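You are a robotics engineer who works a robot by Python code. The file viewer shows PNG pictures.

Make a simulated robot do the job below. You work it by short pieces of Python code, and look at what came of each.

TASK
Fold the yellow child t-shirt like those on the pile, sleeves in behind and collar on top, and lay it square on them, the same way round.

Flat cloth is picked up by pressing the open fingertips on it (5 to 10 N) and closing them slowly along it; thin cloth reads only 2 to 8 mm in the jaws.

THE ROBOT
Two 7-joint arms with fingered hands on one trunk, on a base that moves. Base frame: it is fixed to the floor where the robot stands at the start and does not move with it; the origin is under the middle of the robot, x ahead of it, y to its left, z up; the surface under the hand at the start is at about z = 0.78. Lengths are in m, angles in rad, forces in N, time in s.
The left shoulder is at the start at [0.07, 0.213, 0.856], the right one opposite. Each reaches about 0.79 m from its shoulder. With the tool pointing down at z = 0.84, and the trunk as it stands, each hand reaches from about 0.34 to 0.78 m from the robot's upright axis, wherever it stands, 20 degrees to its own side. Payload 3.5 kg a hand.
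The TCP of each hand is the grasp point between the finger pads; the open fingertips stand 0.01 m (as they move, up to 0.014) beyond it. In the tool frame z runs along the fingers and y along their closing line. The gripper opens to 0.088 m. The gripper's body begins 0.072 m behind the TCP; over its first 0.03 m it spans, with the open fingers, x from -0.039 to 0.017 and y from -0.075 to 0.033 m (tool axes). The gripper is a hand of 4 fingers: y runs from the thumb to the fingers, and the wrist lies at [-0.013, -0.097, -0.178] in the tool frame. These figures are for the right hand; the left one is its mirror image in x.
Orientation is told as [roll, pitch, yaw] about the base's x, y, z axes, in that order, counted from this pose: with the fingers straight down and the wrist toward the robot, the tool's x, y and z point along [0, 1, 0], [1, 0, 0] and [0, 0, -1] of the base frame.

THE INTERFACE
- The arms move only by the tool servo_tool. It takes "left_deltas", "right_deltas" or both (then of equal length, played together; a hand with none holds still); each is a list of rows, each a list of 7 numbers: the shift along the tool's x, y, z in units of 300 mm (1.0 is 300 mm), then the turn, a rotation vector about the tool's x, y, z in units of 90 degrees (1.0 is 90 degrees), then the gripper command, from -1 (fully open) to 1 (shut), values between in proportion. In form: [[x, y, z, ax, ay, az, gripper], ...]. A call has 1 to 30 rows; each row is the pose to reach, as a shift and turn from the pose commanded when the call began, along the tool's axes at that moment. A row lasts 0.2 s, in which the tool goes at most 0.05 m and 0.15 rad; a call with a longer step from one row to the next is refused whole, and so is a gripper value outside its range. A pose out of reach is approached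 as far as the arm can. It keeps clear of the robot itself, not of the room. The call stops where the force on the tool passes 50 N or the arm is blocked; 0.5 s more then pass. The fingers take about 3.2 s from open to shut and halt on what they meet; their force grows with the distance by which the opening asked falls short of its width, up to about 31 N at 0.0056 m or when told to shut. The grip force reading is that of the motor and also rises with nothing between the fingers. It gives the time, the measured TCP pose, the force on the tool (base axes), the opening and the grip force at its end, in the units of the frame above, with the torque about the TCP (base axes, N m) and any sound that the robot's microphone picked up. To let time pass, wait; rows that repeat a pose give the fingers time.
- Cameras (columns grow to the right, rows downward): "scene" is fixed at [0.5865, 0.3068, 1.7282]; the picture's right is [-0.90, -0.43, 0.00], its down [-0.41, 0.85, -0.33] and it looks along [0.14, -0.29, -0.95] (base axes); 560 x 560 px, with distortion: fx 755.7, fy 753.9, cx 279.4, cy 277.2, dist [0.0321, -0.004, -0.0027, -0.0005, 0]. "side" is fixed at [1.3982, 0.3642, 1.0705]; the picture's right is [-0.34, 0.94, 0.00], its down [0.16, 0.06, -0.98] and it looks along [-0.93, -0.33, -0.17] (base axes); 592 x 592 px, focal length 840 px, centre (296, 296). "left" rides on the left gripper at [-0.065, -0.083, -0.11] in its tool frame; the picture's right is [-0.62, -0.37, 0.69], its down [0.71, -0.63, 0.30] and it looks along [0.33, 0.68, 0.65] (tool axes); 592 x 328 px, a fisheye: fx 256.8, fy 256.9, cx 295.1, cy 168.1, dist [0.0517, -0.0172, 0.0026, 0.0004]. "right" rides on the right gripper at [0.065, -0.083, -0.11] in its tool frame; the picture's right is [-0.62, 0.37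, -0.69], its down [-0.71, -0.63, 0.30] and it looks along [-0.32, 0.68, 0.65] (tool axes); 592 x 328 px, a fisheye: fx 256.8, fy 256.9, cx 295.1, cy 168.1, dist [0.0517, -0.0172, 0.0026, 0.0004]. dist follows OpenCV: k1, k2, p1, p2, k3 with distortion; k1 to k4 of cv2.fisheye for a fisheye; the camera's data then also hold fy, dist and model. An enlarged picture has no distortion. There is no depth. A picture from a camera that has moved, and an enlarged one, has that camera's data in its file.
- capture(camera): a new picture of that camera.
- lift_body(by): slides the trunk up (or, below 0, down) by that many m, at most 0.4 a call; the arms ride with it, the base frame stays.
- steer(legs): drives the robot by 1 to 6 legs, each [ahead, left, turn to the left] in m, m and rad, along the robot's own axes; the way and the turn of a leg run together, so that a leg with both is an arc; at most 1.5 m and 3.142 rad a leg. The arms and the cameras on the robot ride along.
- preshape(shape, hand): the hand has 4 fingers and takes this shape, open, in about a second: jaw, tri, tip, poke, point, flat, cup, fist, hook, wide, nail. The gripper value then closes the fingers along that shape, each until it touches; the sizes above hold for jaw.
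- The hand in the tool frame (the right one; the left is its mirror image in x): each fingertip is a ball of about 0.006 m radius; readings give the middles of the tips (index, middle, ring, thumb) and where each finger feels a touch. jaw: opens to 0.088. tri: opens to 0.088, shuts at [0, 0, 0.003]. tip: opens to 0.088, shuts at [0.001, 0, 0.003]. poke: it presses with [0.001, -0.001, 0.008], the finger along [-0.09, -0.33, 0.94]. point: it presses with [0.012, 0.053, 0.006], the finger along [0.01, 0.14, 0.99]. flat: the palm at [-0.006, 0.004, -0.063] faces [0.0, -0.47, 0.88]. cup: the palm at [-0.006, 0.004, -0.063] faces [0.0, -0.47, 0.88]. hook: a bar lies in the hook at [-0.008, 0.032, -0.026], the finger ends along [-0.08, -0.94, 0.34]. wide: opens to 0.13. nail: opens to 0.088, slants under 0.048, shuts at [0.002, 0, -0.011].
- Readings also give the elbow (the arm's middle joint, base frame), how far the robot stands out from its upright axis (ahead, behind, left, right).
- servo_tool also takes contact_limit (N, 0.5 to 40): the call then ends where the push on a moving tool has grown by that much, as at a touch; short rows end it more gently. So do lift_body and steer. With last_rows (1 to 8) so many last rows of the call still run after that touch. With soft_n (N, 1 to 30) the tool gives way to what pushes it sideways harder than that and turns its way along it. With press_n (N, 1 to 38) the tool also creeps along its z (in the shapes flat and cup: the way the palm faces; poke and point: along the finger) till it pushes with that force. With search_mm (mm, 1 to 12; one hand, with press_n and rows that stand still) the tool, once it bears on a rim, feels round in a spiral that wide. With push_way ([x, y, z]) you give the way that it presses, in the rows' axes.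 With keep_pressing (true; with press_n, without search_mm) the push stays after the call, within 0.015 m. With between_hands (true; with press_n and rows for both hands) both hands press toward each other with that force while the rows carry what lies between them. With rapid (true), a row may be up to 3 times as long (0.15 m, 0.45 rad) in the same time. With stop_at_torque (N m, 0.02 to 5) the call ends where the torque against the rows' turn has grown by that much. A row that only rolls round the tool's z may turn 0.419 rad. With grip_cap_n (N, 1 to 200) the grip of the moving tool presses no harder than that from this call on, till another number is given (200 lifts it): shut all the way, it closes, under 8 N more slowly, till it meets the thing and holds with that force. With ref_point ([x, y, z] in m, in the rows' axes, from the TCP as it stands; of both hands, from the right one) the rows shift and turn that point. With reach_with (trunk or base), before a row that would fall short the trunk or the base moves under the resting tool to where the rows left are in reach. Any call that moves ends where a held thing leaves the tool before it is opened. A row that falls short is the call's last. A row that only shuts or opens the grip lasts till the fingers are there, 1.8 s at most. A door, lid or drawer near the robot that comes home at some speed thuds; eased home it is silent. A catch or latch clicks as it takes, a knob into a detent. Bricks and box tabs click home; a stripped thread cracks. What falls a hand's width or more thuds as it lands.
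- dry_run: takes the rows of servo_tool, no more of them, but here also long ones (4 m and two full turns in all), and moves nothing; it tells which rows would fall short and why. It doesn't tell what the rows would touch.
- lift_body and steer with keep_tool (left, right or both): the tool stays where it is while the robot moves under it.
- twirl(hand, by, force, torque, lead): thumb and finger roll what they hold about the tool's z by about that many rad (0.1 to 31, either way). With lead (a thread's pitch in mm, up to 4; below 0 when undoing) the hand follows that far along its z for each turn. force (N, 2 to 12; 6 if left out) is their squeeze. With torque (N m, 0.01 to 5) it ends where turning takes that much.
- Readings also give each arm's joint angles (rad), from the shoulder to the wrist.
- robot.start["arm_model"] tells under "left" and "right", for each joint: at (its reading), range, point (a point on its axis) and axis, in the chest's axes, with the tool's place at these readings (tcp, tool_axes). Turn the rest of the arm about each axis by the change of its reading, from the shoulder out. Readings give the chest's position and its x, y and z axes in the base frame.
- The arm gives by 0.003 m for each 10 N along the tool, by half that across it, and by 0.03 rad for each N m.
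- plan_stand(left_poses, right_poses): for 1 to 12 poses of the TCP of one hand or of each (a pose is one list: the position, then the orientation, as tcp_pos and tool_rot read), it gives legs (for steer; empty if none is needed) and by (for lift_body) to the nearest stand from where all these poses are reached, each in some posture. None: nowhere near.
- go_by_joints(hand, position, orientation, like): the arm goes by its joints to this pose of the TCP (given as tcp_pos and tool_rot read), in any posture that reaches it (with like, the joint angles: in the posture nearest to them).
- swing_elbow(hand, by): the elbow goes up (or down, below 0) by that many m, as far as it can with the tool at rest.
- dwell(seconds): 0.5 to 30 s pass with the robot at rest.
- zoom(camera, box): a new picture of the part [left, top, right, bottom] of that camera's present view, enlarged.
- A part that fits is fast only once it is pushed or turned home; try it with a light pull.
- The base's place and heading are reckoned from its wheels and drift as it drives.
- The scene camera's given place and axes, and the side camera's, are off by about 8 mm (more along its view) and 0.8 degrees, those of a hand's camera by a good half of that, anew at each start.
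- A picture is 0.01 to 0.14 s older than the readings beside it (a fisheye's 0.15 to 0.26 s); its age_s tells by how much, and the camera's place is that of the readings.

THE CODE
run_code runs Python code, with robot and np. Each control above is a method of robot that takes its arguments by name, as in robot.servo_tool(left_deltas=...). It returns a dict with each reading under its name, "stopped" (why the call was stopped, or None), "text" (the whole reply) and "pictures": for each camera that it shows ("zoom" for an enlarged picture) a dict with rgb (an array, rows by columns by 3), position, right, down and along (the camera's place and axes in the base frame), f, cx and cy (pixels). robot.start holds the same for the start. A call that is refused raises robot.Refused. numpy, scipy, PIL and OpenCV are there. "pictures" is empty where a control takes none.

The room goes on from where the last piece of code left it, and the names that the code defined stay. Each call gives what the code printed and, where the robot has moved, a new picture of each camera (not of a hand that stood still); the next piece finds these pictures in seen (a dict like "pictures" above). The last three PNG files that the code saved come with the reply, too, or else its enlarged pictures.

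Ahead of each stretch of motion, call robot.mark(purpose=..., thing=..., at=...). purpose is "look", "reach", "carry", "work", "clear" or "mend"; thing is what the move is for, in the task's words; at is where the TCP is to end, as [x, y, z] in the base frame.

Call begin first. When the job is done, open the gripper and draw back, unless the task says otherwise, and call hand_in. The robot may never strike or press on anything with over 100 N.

Request:
begin()

```text
The code runs in /workdir/runs/start0.
t: 0.0
left_tcp_pos: [0.4265, 0.3713, 1.0323]
left_tool_rot: [-0.005, -0.003, 0.003]
left_ft_force: [0.0, 0.0, 0.0]
left_wrist_torque: [0.0, 0.0, 0.0]
left_width: 0.0876
left_grasp_force: 0.0
left_shape: jaw
left_fingertips: [[-0.0044, 0.0495, 0.0013], [0.0089, 0.0495, 0.0029], [0.023, 0.0497, 0.0006], [0.0, -0.0497, 0.0012]]
left_joint angles: [2.969, -0.068, -1.028, 1.304, -1.33, -0.841, 0.435]
left_elbow: [0.1359, 0.2171, 1.1449]
right_tcp_pos: [0.5566, -0.0854, 1.1092]
right_tool_rot: [-0.003, 0.002, 0.004]
right_ft_force: [0.0, 0.0, 0.0]
right_wrist_torque: [0.0, 0.0, 0.0]
right_width: 0.0876
right_grasp_force: 0.0
right_shape: jaw
right_fingertips: [[0.0053, 0.0489, 0.0021], [-0.0088, 0.0495, 0.0029], [-0.0223, 0.05, 0.0001], [-0.0003, -0.0497, 0.0013]]
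right_joint angles: [2.592, -0.195, 0.087, 0.361, 0.375, -1.574, -0.155]
right_elbow: [0.246, -0.1531, 1.0871]
trunk travel left (down, up): [-0.419, 0.421]
robot x, y, heading: [0.0001, 0.0043, -0.001]
stands out: [0.62, 0.26, 0.46, 0.26]
chest position: [0.002, 0.0133, 0.8581]
chest axes: [[1.0, 0.0, -0.0026], [0.0, 0.9999, -0.0156], [0.0026, 0.0156, 0.9999]]
at 0 s; pictures: scene, right, left, side
```

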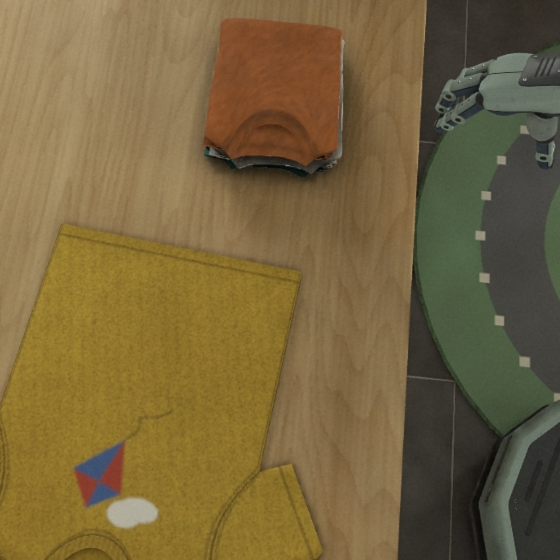

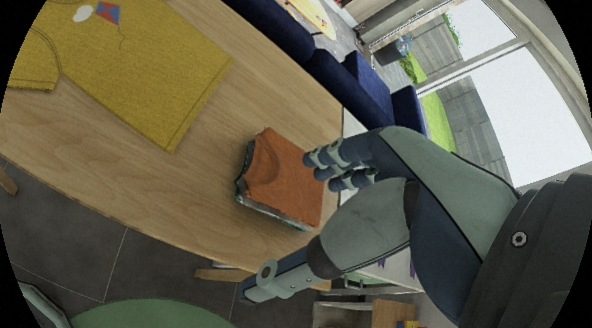

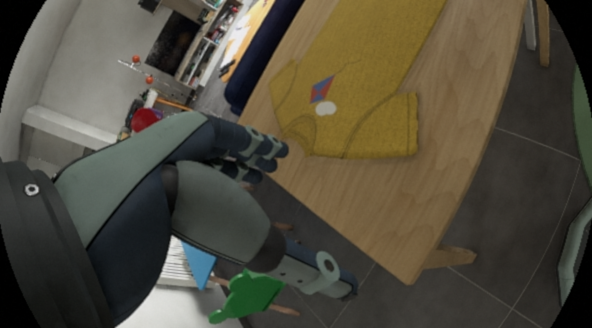

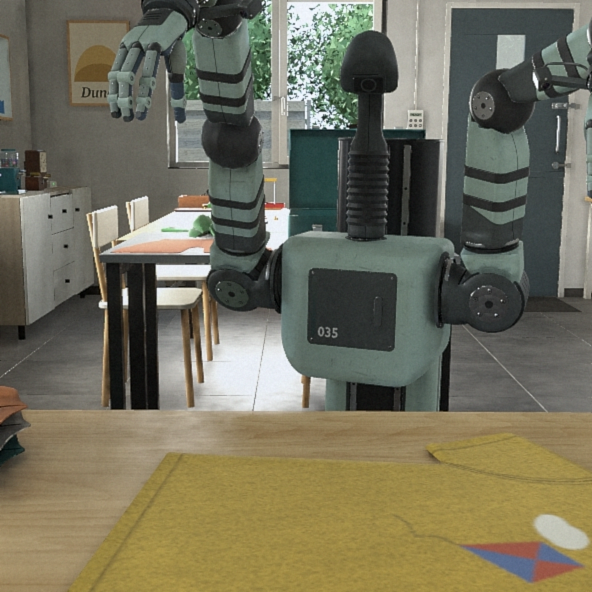

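```python
import numpy as np, cv2, json
from PIL import Image
print(robot.start.keys())
for k,v in robot.start['pictures'].items():
    print(k,{a:(b if a!='rgb' else b.shape) for a,b in v.items()})
print(json.dumps(robot.start['arm_model'],default=lambda o:np.array(o).tolist()))
r=robot.zoom(camera='scene',box=[180,0,380,200]); Image.fromarray(r['pictures']['zoom']['rgb']).save('z1.png')
print({a:(b if a!='rgb' else b.shape) for a,b in r['pictures']['zoom'].items()})
r=robot.zoom(camera='side',box=[0,350,150,500]); Image.fromarray(r['pictures']['zoom']['rgb']).save('z2.png')
r=robot.zoom(camera='right',box=[210,110,350,250]); Image.fromarray(r['pictures']['zoom']['rgb']).save('z3.png')
```

```text
dict_keys(['stopped', 'text', 't', 'left_tcp_pos', 'left_tool_rot', 'left_ft_force', 'left_wrist_torque', 'left_width', 'left_grasp_force', 'left_shape', 'left_fingertips', 'left_joint angles', 'left_elbow', 'right_tcp_pos', 'right_tool_rot', 'right_ft_force', 'right_wrist_torque', 'right_width', 'right_grasp_force', 'right_shape', 'right_fingertips', 'right_joint angles', 'right_elbow', 'trunk travel left (down, up)', 'robot x, y, heading', 'stands out', 'chest position', 'chest axes', 'pictures', 'arm_model'])
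scene {'position': array([0.5865, 0.3068, 1.7282]), 'right': array([-0.9011, -0.4336,  0.    ]), 'down': array([-0.4098,  0.8517, -0.3266]), 'along': array([ 0.1416, -0.2943, -0.9452]), 'f': 755.7, 'cx': 279.4, 'cy': 277.2, 'fy': 753.9, 'dist': array([ 0.0321, -0.004 , -0.0027, -0.0005,  0.    ]), 'model': 'radial', 'age_s': 0.039, 'rgb': (560, 560, 3)}
right {'position': array([ 0.4728, -0.0205,  1.2193]), 'right': array([ 0.3726, -0.6167,  0.6935]), 'down': array([-0.6288, -0.7174, -0.3001]), 'along': array([ 0.6825, -0.3243, -0.655 ]), 'f': 256.8, 'cx': 295.1, 'cy': 168.1, 'fy': 256.9, 'dist': array([ 0.0517, -0.0172,  0.0026,  0.0004]), 'model': 'fisheye', 'age_s': 0.189, 'rgb': (328, 592, 3)}
left {'position': array([0.3434, 0.3056, 1.1421]), 'right': array([-0.364 , -0.624 , -0.6915]), 'down': array([-0.632 ,  0.7108, -0.3088]), 'along': array([ 0.6842,  0.3246, -0.6531]), 'f': 256.8, 'cx': 295.1, 'cy': 168.1, 'fy': 256.9, 'dist': array([ 0.0517, -0.0172,  0.0026,  0.0004]), 'model': 'fisheye', 'age_s': 0.199, 'rgb': (328, 592, 3)}
side {'position': array([1.3982, 0.3642, 1.0705]), 'right': array([-0.3369,  0.9416,  0.    ]), 'down': array([ 0.1642,  0.0588, -0.9847]), 'along': array([-0.9271, -0.3317, -0.1744]), 'f': 840.3, 'cx': 296.0, 'cy': 296.0, 'age_s': 0.046, 'rgb': (592, 592, 3)}
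{"left": {"at": [2.96828, -0.06824, -1.02852, 1.30463, -1.33046, -0.84125, 0.43371], "range": [[-1.15192, 2.96706], [-0.40143, 2.56563], [-2.56563, 2.56563], [0.03491, 2.51327], [-1.46608, 1.46608], [-2.00713, 2.00713], [-3.00197, 3.00197]], "point": [[0.0678, 0.1321, 0.0005], [0.0678, 0.1996, 0.0015], [0.0828, 0.1922, 0.0885], [0.1328, 0.1997, 0.2908], [0.2543, 0.3687, 0.372], [0.3226, 0.3466, 0.363], [0.356, 0.3479, 0.3193]], "axis": [[0.0, -0.9999, -0.0156], [-0.9855, -0.0027, 0.1699], [-0.1696, 0.0835, -0.982], [-0.8382, 0.5119, 0.1883], [0.0272, -0.3055, 0.9518], [-0.3297, -0.9016, -0.28], [-0.6088, -0.0237, 0.793]], "slides": [false, false, false, false, false, false, false], "tcp": [0.421, 0.3391, 0.1857], "tool_axes": [[-0.0041, 0.9996, 0.0267], [1.0, 0.0039, 0.0088], [0.0087, 0.0267, -0.9996]]}, "right": {"at": [2.59181, -0.19618, 0.08709, 0.36111, 0.37455, -1.57499, -0.15586], "range": [[-1.15192, 2.96706], [-0.40143, 2.56563], [-2.56563, 2.56563], [0.03491, 2.51327], [-1.46608, 1.46608], [-2.00713, 2.00713], [-3.00197, 3.00197]], "point": [[0.0678, -0.1587, -0.004], [0.0678, -0.2262, -0.0051], [0.113, -0.2101, 0.0693], [0.2427, -0.1698, 0.2276], [0.3969, -0.1254, 0.3832], [0.4537, -0.1376, 0.4262], [0.4869, -0.1363, 0.3824]], "axis": [[0.0, -0.9999, -0.0156], [0.854, 0.0081, -0.5202], [0.5103, 0.1819, 0.8405], [-0.1754, 0.9788, -0.1053], [0.6073, 0.0234, -0.7941], [-0.1202, -0.9853, -0.121], [0.604, 0.0241, -0.7966]], "slides": [false, false, false, false, false, false, false], "tcp": [0.551, -0.1198, 0.2491], "tool_axes": [[-0.0035, 0.9996, 0.0276], [1.0, 0.0034, 0.0028], [0.0027, 0.0276, -0.9996]]}}
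{'position': array([0.5865, 0.3068, 1.7282]), 'right': array([-0.9011, -0.4336,  0.    ]), 'down': array([-0.4098,  0.8517, -0.3266]), 'along': array([ 0.1416, -0.2943, -0.9452]), 'f': 2119.5, 'cx': 278.2, 'cy': 775.1, 'age_s': 0.039, 'rgb': (560, 560, 3)}
at 0 s; pictures: z1.png, z2.png, z3.png
```

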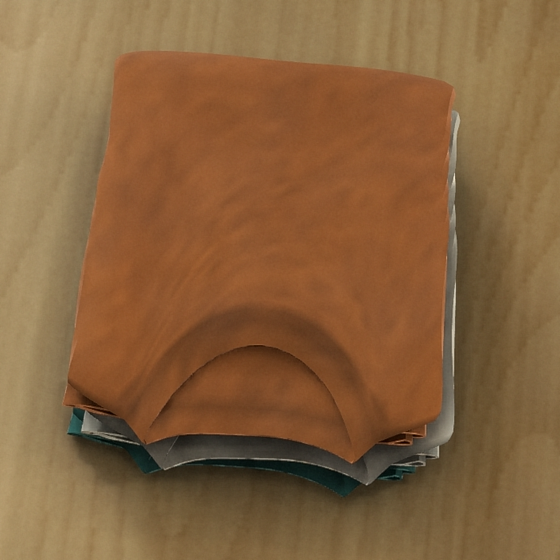

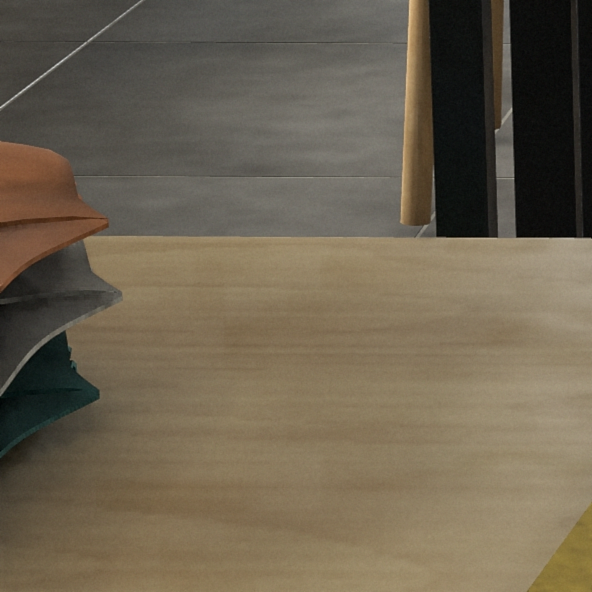

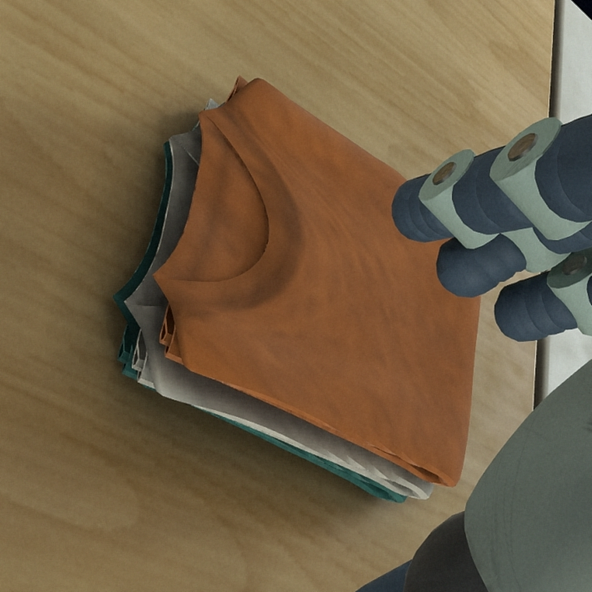

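```python
def proj(cam,P):
    P=np.asarray(P,float); sh=P.shape[:-1]; P=P.reshape(-1,3)
    R=np.array([cam['right'],cam['down'],cam['along']],float)
    Q=(P-np.array(cam['position']))@R.T
    f=cam['f']; fy=cam.get('fy',f); m=cam.get('model')
    if m=='fisheye':
        r=np.hypot(Q[:,0],Q[:,1]); th=np.arctan2(r,Q[:,2]); k=cam['dist']
        td=th*(1+k[0]*th**2+k[1]*th**4+k[2]*th**6+k[3]*th**8)
        x=Q[:,0]/(r+1e-12)*td; y=Q[:,1]/(r+1e-12)*td
    else:
        z=np.where(Q[:,2]>1e-3,Q[:,2],1e-3)
        x=Q[:,0]/z; y=Q[:,1]/z
        if m=='radial':
            k1,k2,p1,p2,k3=cam['dist']; r2=np.minimum(x*x+y*y,4)
            c=1+k1*r2+k2*r2**2+k3*r2**3
            x,y=x*c+2*p1*x*y+p2*(r2+2*x*x), y*c+p1*(r2+2*y*y)+2*p2*x*y
    return np.stack([f*x+cam['cx'],fy*y+cam['cy']],-1).reshape(*sh,2)
def ray(cam,uv):
    f=cam['f']; fy=cam.get('fy',f); m=cam.get('model')
    K=np.array([[f,0,cam['cx']],[0,fy,cam['cy']],[0,0,1.]])
    p=np.array(uv,float).reshape(1,1,2)
    if m=='fisheye':
        x=(uv[0]-cam['cx'])/f;y=(uv[1]-cam['cy'])/fy; td=np.hypot(x,y); k=cam['dist']; th=td
        for _ in range(20): th=td/(1+k[0]*th**2+k[1]*th**4+k[2]*th**6+k[3]*th**8)
        d=np.array([np.sin(th)*x/(td+1e-12),np.sin(th)*y/(td+1e-12),np.cos(th)])
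    elif m=='radial':
        q=cv2.undistortPoints(p,K,np.array(cam['dist'])).ravel(); d=np.array([q[0],q[1],1])
    else: d=np.array([(uv[0]-cam['cx'])/f,(uv[1]-cam['cy'])/fy,1])
    R=np.array([cam['right'],cam['down'],cam['along']],float)
    d=R.T@d
    return np.array(cam['position'],float),d/np.linalg.norm(d)
def onz(cam,uv,z=0.78):
    o,d=ray(cam,uv); return o+d*(z-o[2])/d[2]
def tri(*obs):
    A=np.zeros((3,3));b=np.zeros(3); rs=[ray(c,u) for c,u in obs]
    for o,d in rs:
        M=np.eye(3)-np.outer(d,d);A+=M;b+=M@o
    P=np.linalg.solve(A,b)
    return P,[np.linalg.norm(np.cross(P-o,d)) for o,d in rs]
def ortho(cam,z=0.78,xr=(0.3,1.15),yr=(-0.5,0.7),res=0.0012,grid=0.1):
    xs=np.arange(xr[1],xr[0],-res); ys=np.arange(yr[1],yr[0],-res)
    X,Y=np.meshgrid(xs,ys,indexing='ij')
    uv=proj(cam,np.stack([X,Y,np.full_like(X,z)],-1)).astype(np.float32)
    im=cv2.remap(np.ascontiguousarray(cam['rgb']),uv[...,0],uv[...,1],cv2.INTER_CUBIC)
    if grid:
        ov=im.copy()
        for x in np.arange(np.ceil(xr[0]/grid)*grid,xr[1],grid):
            r=int(round((xr[1]-x)/res)); cv2.line(ov,(0,r),(im.shape[1],r),(255,255,255),1); cv2.putText(im,'%.2f'%x,(2,r-2),0,0.4,(255,255,255),1); cv2.putText(ov,'%.2f'%x,(2,r-2),0,0.4,(255,255,255),1)
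        for y in np.arange(np.ceil(yr[0]/grid)*grid,yr[1],grid):
            c=int(round((yr[1]-y)/res)); cv2.line(ov,(c,0),(c,im.shape[0]),(255,255,255),1); cv2.putText(im,'%.2f'%y,(c+2,12),0,0.4,(255,255,255),1); cv2.putText(ov,'%.2f'%y,(c+2,12),0,0.4,(255,255,255),1)
        im=cv2.addWeighted(ov,0.35,im,0.65,0)
    return im
def save(im,n): Image.fromarray(im).save(n)
S=robot.start['pictures']
save(ortho(S['scene']),'o1.png'); save(ortho(S['left']),'o2.png'); save(ortho(S['right']),'o3.png')
print('hem near',tri((S['scene'],(302,272)),(S['side'],(168,453)),(S['right'],(172,152))))
print('hem near',tri((S['scene'],(302,272)),(S['side'],(168,453))))
print('hem far',tri((S['scene'],(62,224)),(S['right'],(233,59))))
print('sleeve',tri((S['scene'],(291,464)),(S['side'],(426,446)),(S['left'],(417,92))))
print('sleeve',tri((S['scene'],(291,464)),(S['side'],(426,446))))
print('kite',tri((S['scene'],(125,441)),(S['side'],(462,546))))
```

```text
hem near (array([ 0.70836741, -0.0079352 ,  0.77950035]), [np.float64(0.003671494530591335), np.float64(0.005909282426422414), np.float64(0.005615133082799403)])
hem near (array([ 0.7062905 , -0.0124089 ,  0.77647941]), [np.float64(0.0031894278397664767), np.float64(0.0031894278397665682)])
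hem far (array([1.02090329, 0.07697293, 0.78522745]), [np.float64(0.005717680147663662), np.float64(0.005717680147663678)])
sleeve (array([0.61363426, 0.21947313, 0.78389602]), [np.float64(0.0054639577810001675), np.float64(0.0024598687667687015), np.float64(0.005661405375027482)])
sleeve (array([0.61108201, 0.22126499, 0.78024775]), [np.float64(0.0024845558761930984), np.float64(0.002484555876193031)])
kite (array([0.80762878, 0.28563952, 0.77837868]), [np.float64(0.0015584216354019916), np.float64(0.0015584216354021943)])
at 0 s; pictures: o1.png, o2.png, o3.png
```

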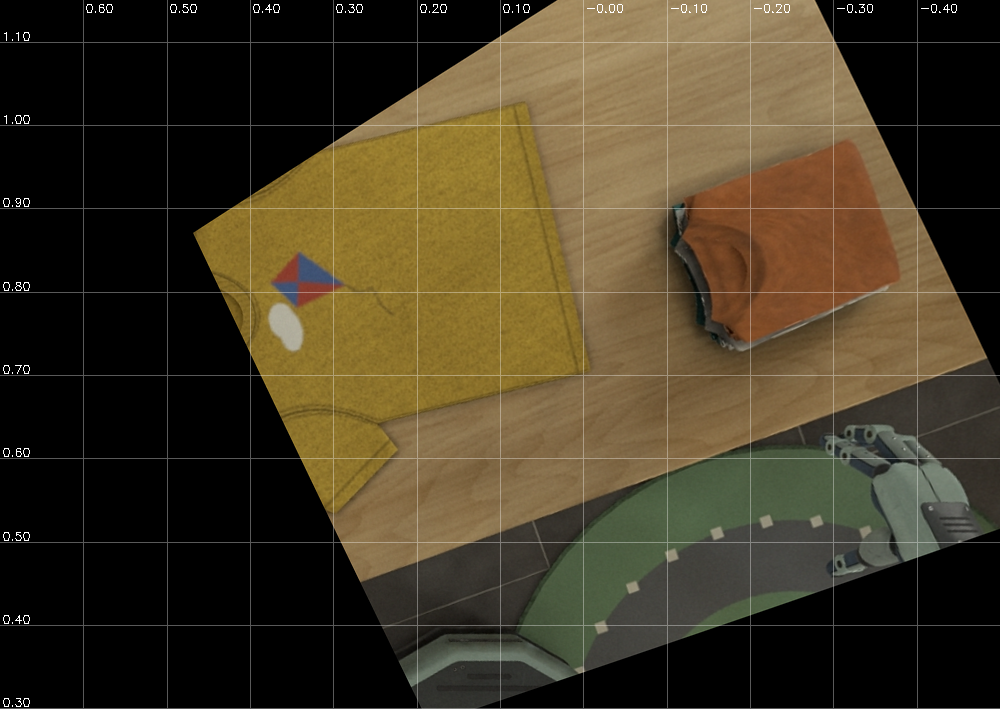

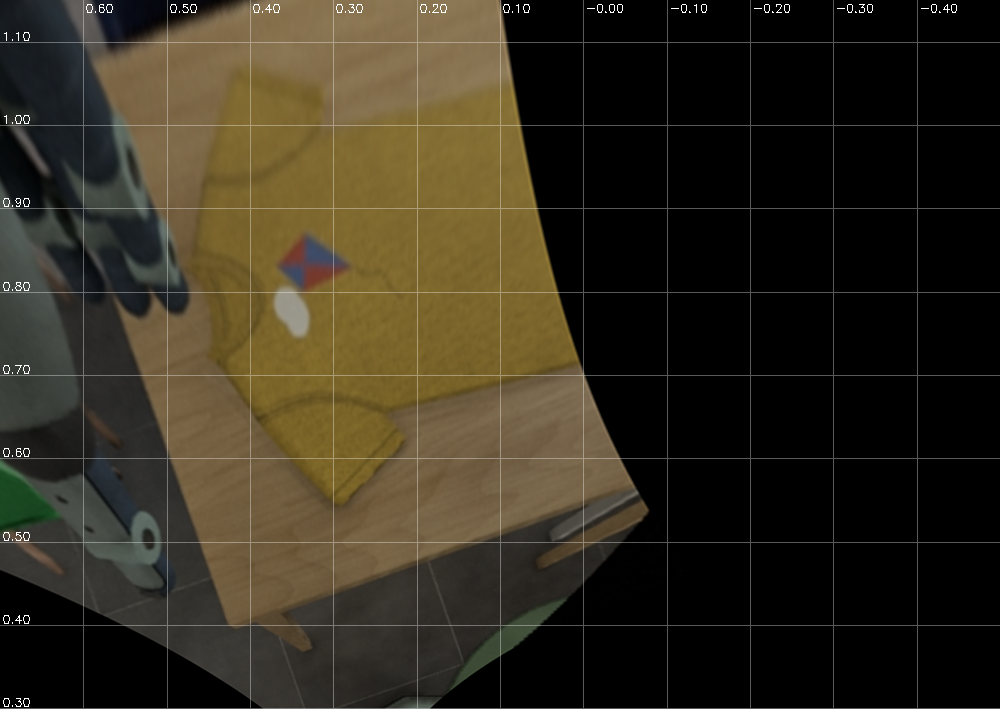

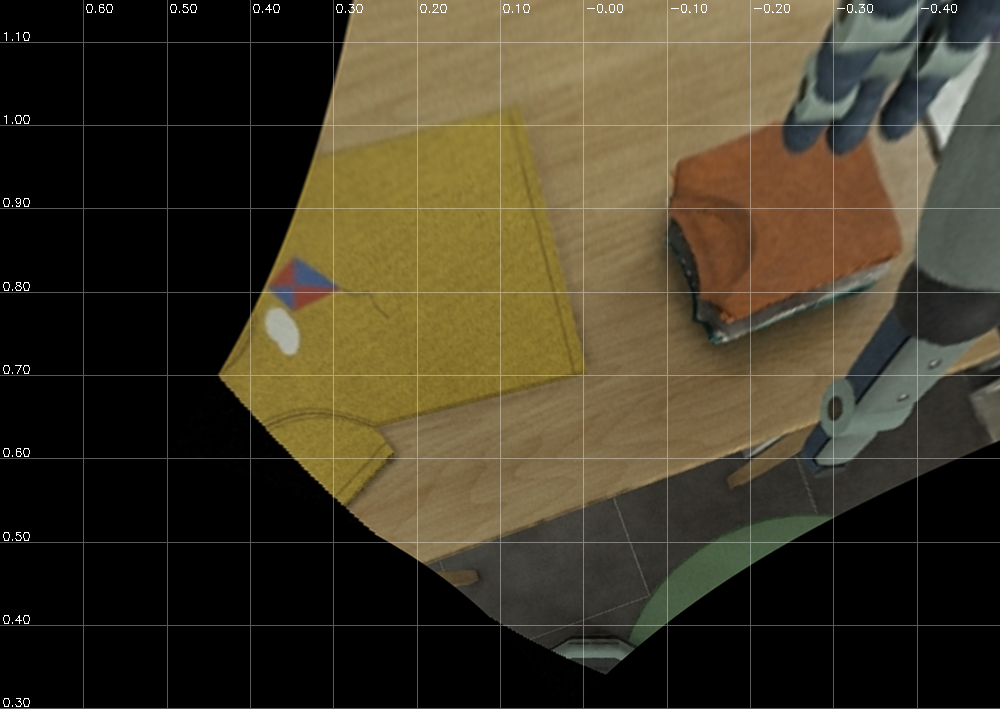

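```python
Z={}
def zoom(cam,box,name=None):
    p=robot.zoom(camera=cam,box=list(box))['pictures']['zoom']
    if name: save(p['rgb'],name); Z[name]=p
    return p
zoom('left',[255,40,435,200],'zl.png')
zoom('scene',[0,380,340,560],'zs.png')
zoom('side',[60,400,300,592],'zd.png')
for z in (0.1,0.2,0.3): print(z,onz(S['scene'],(478,500),z),onz(S['scene'],(500,436),z))
```

```text
0.1 [0.24966508 0.06193078 0.1       ] [ 0.25402564 -0.08076119  0.1       ]
0.2 [0.27035265 0.07697004 0.2       ] [ 0.27444539 -0.05695814  0.2       ]
0.3 [0.29104021 0.0920093  0.3       ] [ 0.29486514 -0.0331551   0.3       ]
at 0 s; pictures: zl.png, zs.png, zd.png
```

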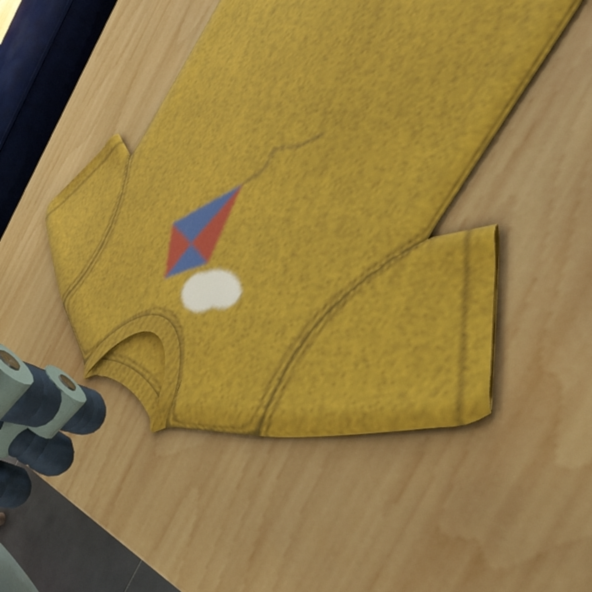

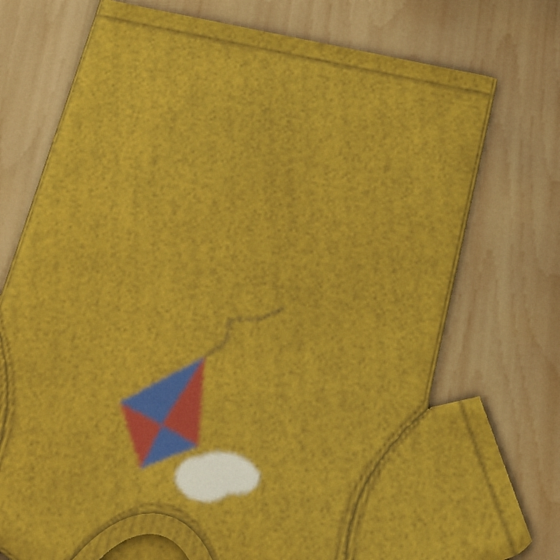

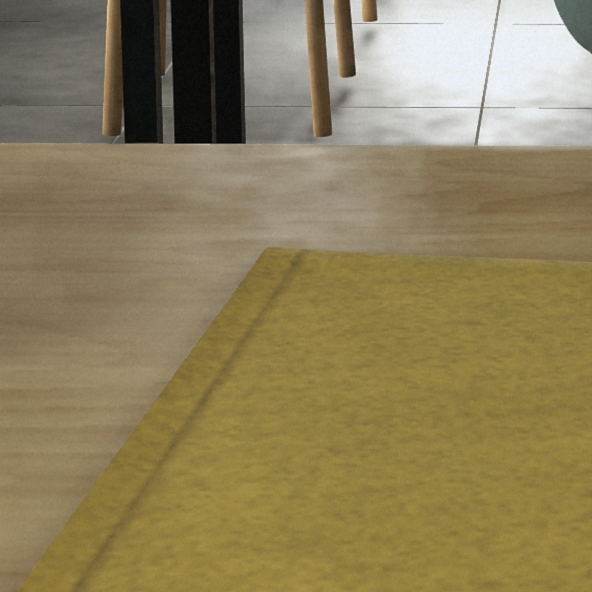

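```python
zoom('left',[370,80,450,170],'za.png')
zoom('right',[140,100,220,170],'zb.png')
zoom('right',[225,160,325,245],'zc.png')
```

```text
at 0 s; pictures: za.png, zb.png, zc.png
```

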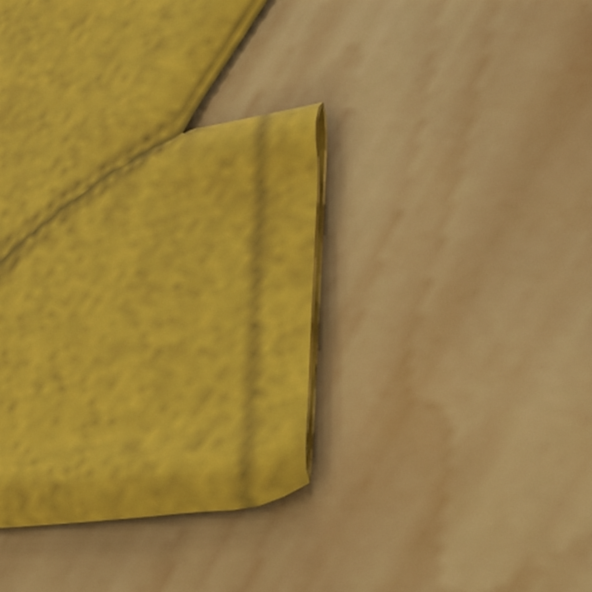

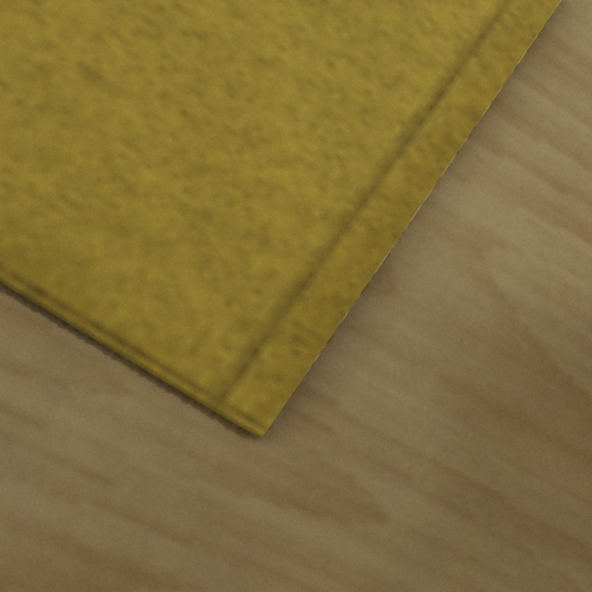

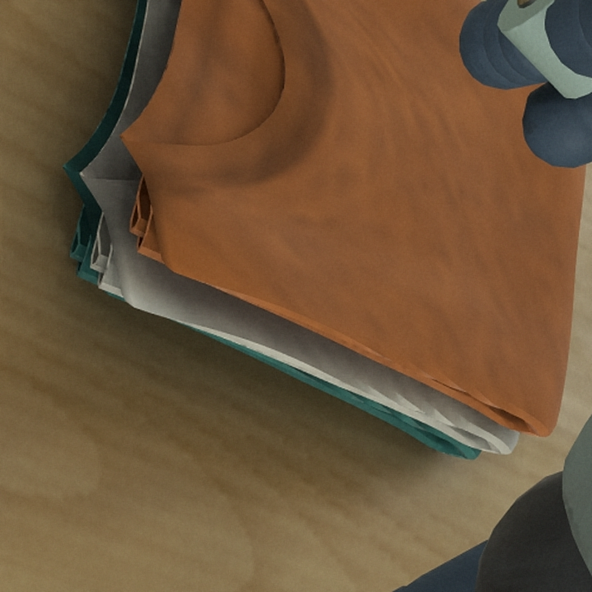

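```python
zoom('scene',[195,100,285,190],'ze.png')
zoom('scene',[270,100,360,190],'zf.png')
zoom('left',[265,100,335,170],'zg.png')
```

```text
at 0 s; pictures: ze.png, zf.png, zg.png
```

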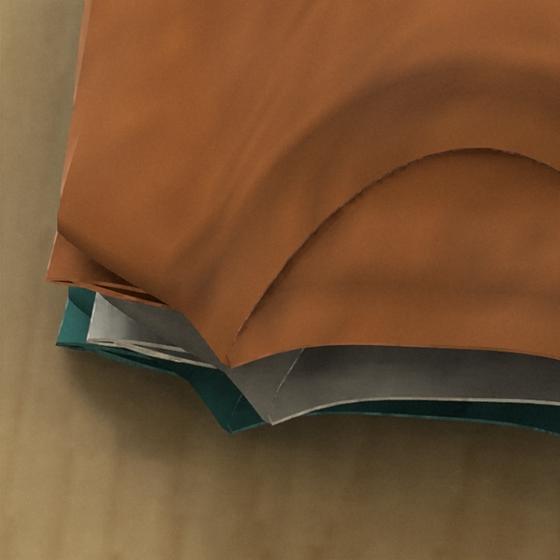

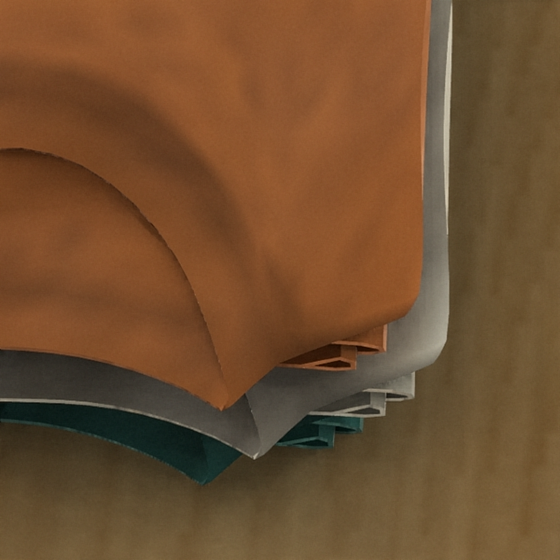

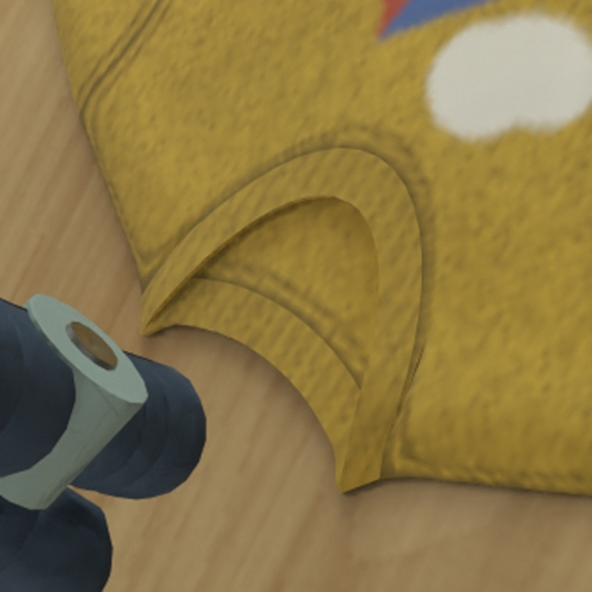

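```python
pr=zoom('right',[210,110,350,250]); ps=zoom('scene',[180,0,380,200]); pd=zoom('side',[0,350,150,500])
pts={'tip_near':((ps,(351,462)),(pr,(153,275)),(pd,(109,222))),
'tip_near2':((ps,(351,462)),(pd,(109,222))),
'tip_far':((ps,(146,444)),(pr,(200,113))),
'sh_near':((ps,(440,414)),(pr,(186,369))),
'sh_far':((ps,(68,380)),(pr,(258,80))),
'fold_near':((ps,(455,88)),(pr,(457,485))),
'grey_tip':((ps,(366,484)),(pd,(123,295))),
'green_tip':((ps,(344,495)),(pd,(100,393)))}
for k,o in pts.items():
    P,e=tri(*o); print(k,P.round(4),np.round(e,4))
# table edge
a=onz(S['scene'],(426,0));b=onz(S['scene'],(399,559)); print(a,b,np.degrees(np.arctan2(*(b-a)[[1,0]]))-90)
for n,uv in dict(foldfar=(117,53),foldnear=(455,85),shnear=(440,414),shfar=(68,380),tipn=(351,462),tipf=(146,444)).items(): print(n,onz(ps,uv,0.84).round(4))
zs=Z['zs.png']
for n,uv in dict(hemfar=(102,0),hemnear=(497,78),pit=(429,406),sl1=(480,396),sl2=(531,541),neck=(143,534),kite=(204,358),kitetop=(141,468),farpit=(0,305)).items(): print(n,onz(zs,uv,0.782).round(4))
zl=Z['zl.png']
for n,uv in dict(pit=(430,238),sl1=(497,225),sl2=(491,414),seam=(262,436),neckn=(172,427),tipn=(156,432),tipf=(86,378),neck=(153,332),kite=(241,184),kitetop=(166,276),fseam=(66,303),fsl2=(46,214),fsl1=(119,133),fpit=(131,154)).items(): print(n,onz(zl,uv,0.782).round(4))
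```

```text
tip_near [ 0.7599 -0.131   0.8268] [0.0015 0.0029 0.0039]
tip_near2 [ 0.7598 -0.1328  0.8269] [0.0025 0.0025]
tip_far [ 0.8487 -0.0938  0.8315] [0.0008 0.0008]
sh_near [ 0.7293 -0.1663  0.8358] [0.0009 0.0009]
sh_far [ 0.8963 -0.1058  0.8348] [0.0016 0.0016]
fold_near [ 0.7969 -0.3339  0.842 ] [0.0002 0.0002]
grey_tip [ 0.7523 -0.1356  0.8058] [0.0026 0.0026]
green_tip [ 0.7633 -0.1355  0.7846] [0.0026 0.0026]
[ 0.72122695 -0.48335347  0.78      ] [0.45004152 0.26683938 0.78      ] 19.874296281393967
foldfar [ 0.959  -0.2806  0.84  ]
foldnear [ 0.7981 -0.3367  0.84  ]
shnear [ 0.7289 -0.165   0.84  ]
shfar [ 0.8952 -0.1051  0.84  ]
tipn [ 0.756 -0.124  0.84 ]
tipf [ 0.8466 -0.0908  0.84  ]
hemfar [1.0256 0.0714 0.782 ]
hemnear [ 0.7046 -0.0077  0.782 ]
pit [0.6409 0.2459 0.782 ]
sl1 [0.6101 0.2231 0.782 ]
sl2 [0.5343 0.2983 0.782 ]
neck [0.7855 0.414  0.782 ]
kite [0.8073 0.2874 0.782 ]
kitetop [0.8097 0.3757 0.782 ]
farpit [0.9657 0.3199 0.782 ]
pit [0.6496 0.2377 0.782 ]
sl1 [0.6211 0.2141 0.782 ]
sl2 [0.5407 0.2909 0.782 ]
seam [0.6386 0.3888 0.782 ]
neckn [0.7052 0.4358 0.782 ]
tipn [0.7143 0.4484 0.782 ]
tipf [0.8226 0.475  0.782 ]
neck [0.7924 0.4038 0.782 ]
kite [0.8251 0.2775 0.782 ]
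kitetop [0.8256 0.3668 0.782 ]
fseam [0.92  0.453 0.782]
fsl2 [1.0563 0.4174 0.782 ]
fsl1 [1.0311 0.3088 0.782 ]
fpit [0.9879 0.3157 0.782 ]
at 0 s; pictures: 014_zoom.png, 015_zoom.png, 016_zoom.png
```

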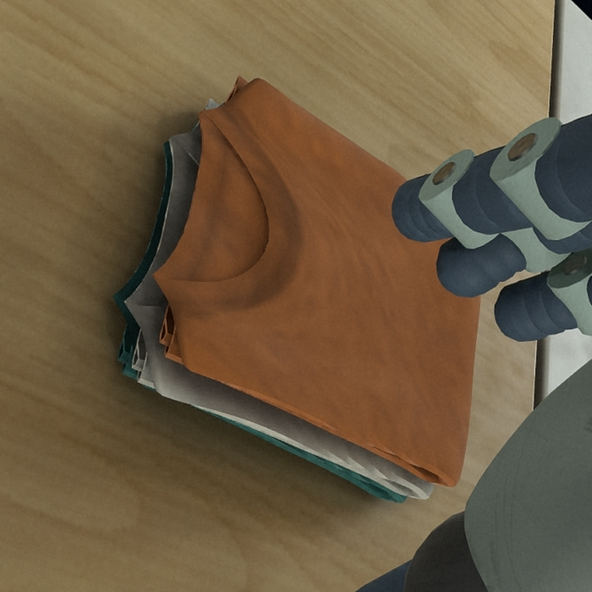

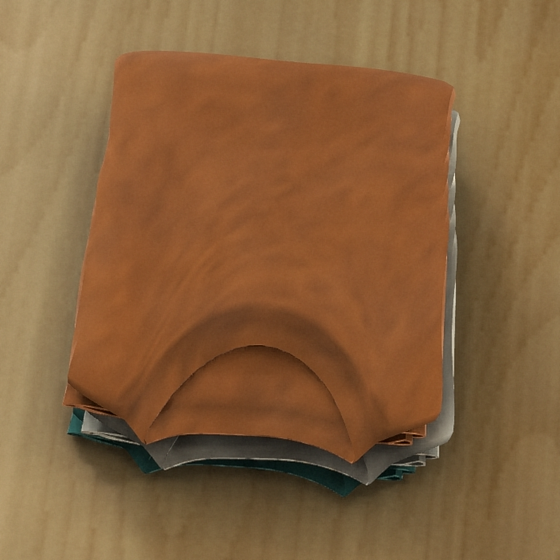

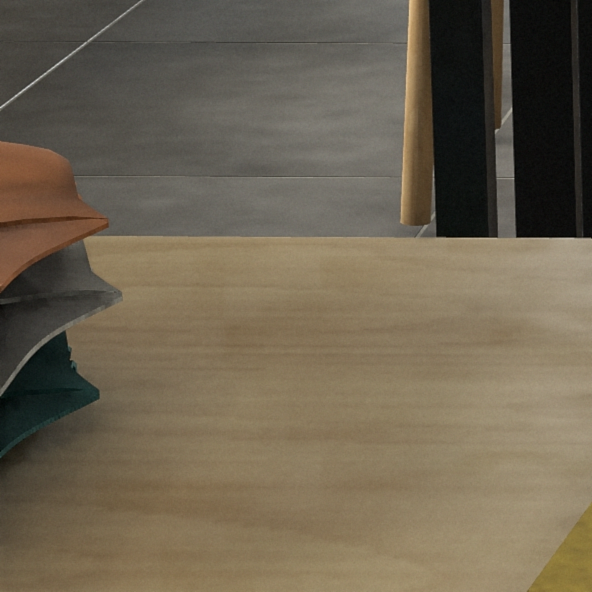

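```python
from scipy.spatial.transform import Rotation as Ro, Slerp
from scipy.optimize import least_squares
R0=np.array([[0,1,0],[1,0,0],[0,0,-1.]]).T
def Rof(rpy): return Ro.from_euler('xyz',rpy).as_matrix()@R0
def rpyof(R): return Ro.from_matrix(R@R0.T).as_euler('xyz')
def Rz(a): return Ro.from_euler('z',a).as_matrix()
def Rt(yaw,tilt=0.,side=0.):
    # tilt>0: fingers point toward the finger side (tool y); degrees
    return Rz(np.radians(yaw))@Ro.from_euler('y',-np.radians(tilt)).as_matrix()@Ro.from_euler('x',np.radians(side)).as_matrix()@R0
TH=np.radians(20); eu=np.array([np.cos(TH),np.sin(TH),0]); ev=np.array([-np.sin(TH),np.cos(TH),0]); ez=np.array([0,0,1.])
def W(u,v,z): return u*eu+v*ev+z*ez
def UV(P): P=np.asarray(P); return np.array([P@eu,P@ev,P[2]])
AM=robot.start['arm_model']
def fk(h,q):
    m=AM[h]; R=np.eye(3); t=np.zeros(3); pts=[]
    for i in range(7):
        p=np.array(m['point'][i]); a=np.array(m['axis'][i]); a=a/np.linalg.norm(a)
        pts.append(R@p+t)
        Ri=Ro.from_rotvec(a*(q[i]-m['at'][i])).as_matrix()
        t=R@(p-Ri@p)+t; R=R@Ri
    return R@np.array(m['tcp'])+t, R@np.array(m['tool_axes']).T, np.array(pts)
def ik(h,P,R,stand,q0,w=0.02):
    # stand: x,y,heading,chest z
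    C=Rz(stand[2]); c=np.array([stand[0],stand[1],stand[3]])+C@np.array([0.002,0.009,0])
    Pc=C.T@(P-c); Rc=C.T@R; rg=np.array(AM[h]['range']); mid=rg.mean(1); hw=(rg[:,1]-rg[:,0])/2
    def f(q):
        p,r,_=fk(h,q)
        return np.r_[(p-Pc)*10,Ro.from_matrix(r@Rc.T).as_rotvec()*2,w*((q-mid)/hw)**3,w*0.5*(q-q0)]
    s=least_squares(f,np.clip(q0,rg[:,0]+1e-3,rg[:,1]-1e-3),bounds=(rg[:,0],rg[:,1]),max_nfev=60)
    p,r,pts=fk(h,s.x)
    return s.x,np.linalg.norm(p-Pc),np.min(np.minimum(s.x-rg[:,0],rg[:,1]-s.x)),pts@C.T+c
H=np.array([0.865,0.032,0]); SH=np.radians(13.8); es=np.array([np.cos(SH),np.sin(SH),0]); et=np.array([-np.sin(SH),np.cos(SH),0])
def ST(s,t,z): return H+s*es+t*et+z*ez
gl=ST(-.0875,.38,.79); gr=ST(-.0875,.035,.79); print(gl,gr,UV(gl),UV(gr))
np.set_printoptions(precision=3,suppress=True,linewidth=160)
for cz in (0.858,1.05,1.2):
  b=W(0.18,-0.08,0); st=[b[0],b[1],TH,cz]
  print('chest',cz)
  for h,g,v in (('left',gl,0.09),('right',gr,-0.255)):
    q=np.array([0.5,0.5,0,1.5,0,-0.8,0]) if cz>0.9 else np.array(AM[h]['at'])
    for P,R in ((g,Rt(13.8)),(W(.6,v,1.12),Rt(20,10)),(W(.82,v,.93),Rt(20)),(W(.66,v,.81),Rt(20,30))):
        q,e,mg,pts=ik(h,P,R,st,q); print(h,q,round(e,4),round(mg,2),UV(pts[3]))
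print(robot.plan_stand(left_poses=[list(gl)+[0,0,SH],list(W(.6,.09,1.12))+[0,0,TH],list(W(.82,.09,.93))+[0,0,TH]],right_poses=[list(gr)+[0,0,SH],list(W(.6,-.255,1.12))+[0,0,TH],list(W(.82,-.255,.93))+[0,0,TH]])['text'])
```

```text
[0.68938304 0.38015935 0.79      ] [0.77167708 0.04511802 0.79      ] [0.77783031 0.12145005 0.79      ] [ 0.74057053 -0.22153203  0.79      ]
chest 0.858
left [ 2.582 -0.16  -0.317  1.606 -0.455 -0.319  0.106] 0.0 0.24 [0.428 0.087 1.093]
left [ 2.967 -0.    -0.301  0.737 -1.466 -1.33   1.272] 0.0206 0.0 [0.328 0.133 1.146]
left [ 2.468 -0.187 -0.558  0.896 -0.881 -0.753  0.725] 0.0 0.21 [0.451 0.086 1.073]
left [ 2.967 -0.401 -0.235  2.48  -0.455  0.663  0.076] 0.0084 0.0 [0.324 0.015 1.123]
right [ 2.615  0.179  0.57   1.739  0.692 -0.252 -0.033] 0.0 0.35 [ 0.418 -0.338  1.094]
right [ 2.967  0.332  1.082  1.162  1.466 -0.635 -0.836] 0.0267 0.0 [ 0.312 -0.374  1.133]
right [ 2.436  0.073  0.631  0.814  0.969 -0.759 -0.706] 0.0 0.47 [ 0.459 -0.305  1.063]
right [2.693 0.604 0.845 2.469 1.081 0.589 0.144] 0.0001 0.04 [ 0.377 -0.451  1.072]
chest 1.05
left [ 2.161  0.32   0.315  1.649  0.226  0.1   -0.383] 0.0 0.72 [0.5   0.211 1.188]
left [ 2.945  0.709  1.092  2.142  1.253 -0.297 -0.178] 0.0 0.02 [0.309 0.298 1.288]
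left [ 2.207  0.375  0.816  1.376  0.811 -0.132 -0.507] 0.0 0.65 [0.488 0.215 1.205]
left [ 1.992  0.609  0.653  2.366  0.637  1.343 -0.213] 0.0 0.15 [0.489 0.282 1.137]
right [2.152 0.209 0.574 1.786 0.659 0.246 0.005] 0.0 0.61 [ 0.507 -0.345  1.185]
right [ 2.935  0.668  1.117  2.116  1.279 -0.308 -0.187] 0.0 0.03 [ 0.312 -0.463  1.282]
right [ 2.218  0.352  0.811  1.364  0.835 -0.139 -0.514] 0.0 0.63 [ 0.488 -0.382  1.2  ]
right [ 1.92   0.731  0.781  2.375  0.661  1.343 -0.375] 0.0 0.14 [ 0.476 -0.48   1.103]
chest 1.2
left [ 1.729  0.241  0.279  1.371  0.067  0.246 -0.399] 0.0 0.64 [0.539 0.191 1.221]
left [2.752 0.684 0.884 2.508 1.063 0.176 0.12 ] 0.0001 0.0 [0.358 0.294 1.422]
left [ 1.934  0.342  0.695  1.385  0.568  0.103 -0.452] 0.0 0.74 [0.523 0.209 1.284]
left [1.655 0.08  0.224 1.971 0.303 1.472 0.081] 0.0 0.48 [0.546 0.146 1.199]
right [ 1.734  0.148  0.506  1.528  0.506  0.447 -0.073] 0.0 0.55 [ 0.544 -0.327  1.218]
right [2.729 0.672 0.944 2.497 1.121 0.149 0.124] 0.0001 0.02 [ 0.363 -0.466  1.411]
right [ 1.94   0.344  0.712  1.384  0.61   0.109 -0.473] 0.0 0.75 [ 0.522 -0.38   1.277]
right [1.672 0.096 0.227 1.989 0.344 1.472 0.083] 0.0 0.5 [ 0.545 -0.319  1.197]
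legs: [[0.225, 0.0, 0.0], [0.0, 0.0, 0.262]]
by: 0.2
at 0 s; pictures: scene, side
```

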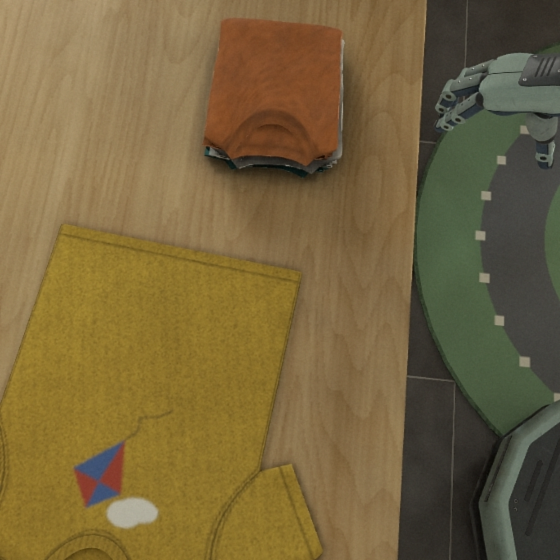

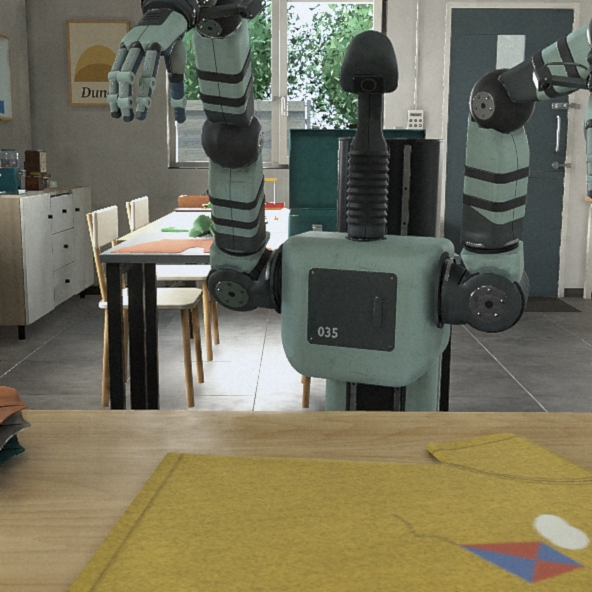

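```python
def evalp(h,poses,st,q=None,verb=False):
    q=np.array([2.2,0.3,0.4,1.6,0.4,0.1,0]) if q is None else q
    out=[]
    for P,R in poses:
        q,e,mg,pts=ik(h,P,R,st,q); out.append(round(mg,2) if e<0.002 else -round(e,3))
        if verb: print('  ',h,q,round(e,4),UV(pts[3]),UV(pts[5]))
    return out
for cz in (1.0,1.1,1.2):
  for bu in (0.12,0.17):
    b=W(bu,-0.08,0); st=[b[0],b[1],TH,cz]
    print(cz,bu,[list(map(float,evalp(h,((g,Rt(13.8)),(W(.63,v,1.11),Rt(20,15)),(W(.84,v,.93),Rt(20)),(W(.68,v,.81),Rt(20,30))),st))) for h,g,v in (('left',gl,0.09),('right',gr,-0.255))])
print('op2')
for cz in (1.0,1.1,1.2):
  for name,bu,bv,hd,Ls,Rs in [
     ('Lfar opp',0.2,-0.1,0,(.80,-70),(.66,110)),
     ('Rfar opp',0.2,-0.1,0,(.66,-70),(.80,110)),
     ('same 45',0.22,-0.35,45,(.66,110),(.80,110)),
     ('same 30',0.22,-0.3,30,(.66,110),(.80,110)),
     ('same -45',0.22,0.15,-45,(.80,-70),(.66,-70))]:
    b=W(bu,bv,0); st=[b[0],b[1],TH+np.radians(hd),cz]
    res=[]
    for h,(u,yw) in (('left',Ls),('right',Rs)):
        sg=1 if yw>0 else -1
        res.append(list(map(float,evalp(h,((W(u,-.08,.79),Rt(yw)),(W(u,-.08,1.08),Rt(yw)),(W(u,-.27,.87),Rt(yw,sg*40))),st))))
    print(cz,name,res)
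```

```text
1.0 0.12 [[0.7, 0.13, 0.45, 0.37], [0.58, 0.13, 0.42, 0.36]]
1.0 0.17 [[0.73, 0.05, 0.64, 0.18], [0.63, 0.05, 0.62, 0.18]]
1.1 0.12 [[0.66, 0.26, 0.53, 0.52], [0.55, 0.27, 0.52, 0.51]]
1.1 0.17 [[0.73, 0.17, 0.71, 0.35], [0.6, 0.18, 0.7, 0.33]]
1.2 0.12 [[0.6, 0.29, 0.52, 0.6], [0.51, 0.3, 0.52, 0.61]]
1.2 0.17 [[0.67, 0.09, 0.68, 0.48], [0.56, 0.1, 0.68, 0.49]]
op2
1.0 Lfar opp [[0.47, -0.008, -0.06], [0.59, 0.42, 0.81]]
1.0 Rfar opp [[0.69, 0.38, -0.031], [0.37, -0.014, 0.61]]
1.0 same 45 [[-0.022, -0.038, -0.112], [0.75, 0.42, 0.22]]
1.0 same 30 [[-0.008, -0.026, -0.101], [0.63, 0.54, 0.61]]
1.0 same -45 [[0.69, 0.31, -0.048], [-0.032, -0.047, 0.08]]
1.1 Lfar opp [[0.43, 0.48, -0.06], [0.52, 0.54, 0.93]]
1.1 Rfar opp [[0.6, 0.49, -0.031], [0.33, 0.33, 0.5]]
1.1 same 45 [[-0.021, -0.028, -0.109], [0.81, 0.44, 0.53]]
1.1 same 30 [[-0.009, -0.014, -0.102], [0.6, 0.61, 0.81]]
1.1 same -45 [[0.91, 0.35, -0.046], [-0.03, -0.038, 0.07]]
1.2 Lfar opp [[-0.003, 0.53, -0.065], [0.45, 0.67, 0.92]]
1.2 Rfar opp [[0.52, 0.6, -0.033], [-0.007, 0.4, -0.011]]
1.2 same 45 [[-0.003, -0.047, -0.077], [0.76, 0.56, 0.53]]
1.2 same 30 [[-0.01, -0.008, -0.096], [0.54, 0.65, 0.63]]
1.2 same -45 [[0.84, 0.48, -0.053], [-0.011, -0.05, -0.04]]
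at 0 s; pictures: none, as the robot has not moved
```

```python
last=robot.start
def show(r,keys=('tcp_pos','tool_rot','ft_force','width','grasp_force')):
    print('t',r['t'],'stopped',r['stopped'])
    for h in ('left','right'):
        print(h,'uvz',UV(r[h+'_tcp_pos']).round(4),{k:r.get(h+'_'+k) for k in keys})
robot.mark(purpose='reach',thing='yellow t-shirt',at=[float(x) for x in gr])
r=robot.lift_body(by=0.26,keep_tool='both'); show(r)
if not r['stopped']:
    r=robot.steer(legs=[[0.15,-0.045,0.349]]); print(r['text'])
last=r
```

```text
t 4.3 stopped None
left uvz [0.527 0.204 1.03 ] {'tcp_pos': [0.4256, 0.3716, 1.0301], 'tool_rot': [-0.007, 0.0, 0.007], 'ft_force': [0.3, 0.1, 0.0], 'width': 0.0876, 'grasp_force': 0.1}
right uvz [ 0.493 -0.269  1.107] {'tcp_pos': [0.5558, -0.0844, 1.1072], 'tool_rot': [0.004, -0.005, 0.005], 'ft_force': [0.0, -0.2, -0.1], 'width': 0.0876, 'grasp_force': 0.0}
t: 6.4
left_tcp_pos: [0.4288, 0.4763, 1.0314]
left_tool_rot: [-0.009, -0.002, 0.356]
left_ft_force: [0.2, 0.1, 0.2]
left_wrist_torque: [-0.02, 0.04, -0.02]
left_width: 0.0876
left_grasp_force: 0.0
left_shape: jaw
left_fingertips: [[-0.0044, 0.0495, 0.0013], [0.0089, 0.0495, 0.0029], [0.023, 0.0497, 0.0006], [0.0, -0.0497, 0.0012]]
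left_joint angles: [2.585, -0.232, -1.175, 2.194, -1.117, -0.106, -0.34]
left_elbow: [0.318, 0.222, 1.3591]
right_tcp_pos: [0.7072, 0.0923, 1.1088]
right_tool_rot: [-0.002, -0.007, 0.355]
right_ft_force: [-0.4, -0.3, 0.2]
right_wrist_torque: [0.04, -0.04, 0.0]
right_width: 0.0876
right_grasp_force: 0.1
right_shape: jaw
right_fingertips: [[0.0053, 0.0489, 0.0021], [-0.0088, 0.0495, 0.0029], [-0.0223, 0.05, 0.0001], [-0.0003, -0.0497, 0.0013]]
right_joint angles: [2.728, 0.148, 0.648, 1.691, 0.681, -0.396, -0.077]
right_elbow: [0.4351, -0.1721, 1.3761]
trunk travel left (down, up): [-0.679, 0.161]
robot x, y, heading: [0.1577, -0.0176, 0.351]
stands out: [0.62, 0.26, 0.43, 0.3]
chest position: [0.1637, -0.0066, 1.1162]
chest axes: [[0.9393, 0.3429, -0.0101], [-0.3429, 0.9393, -0.0083], [0.0066, 0.0113, 0.9999]]
at 6 s; pictures: scene, right, left, side
```

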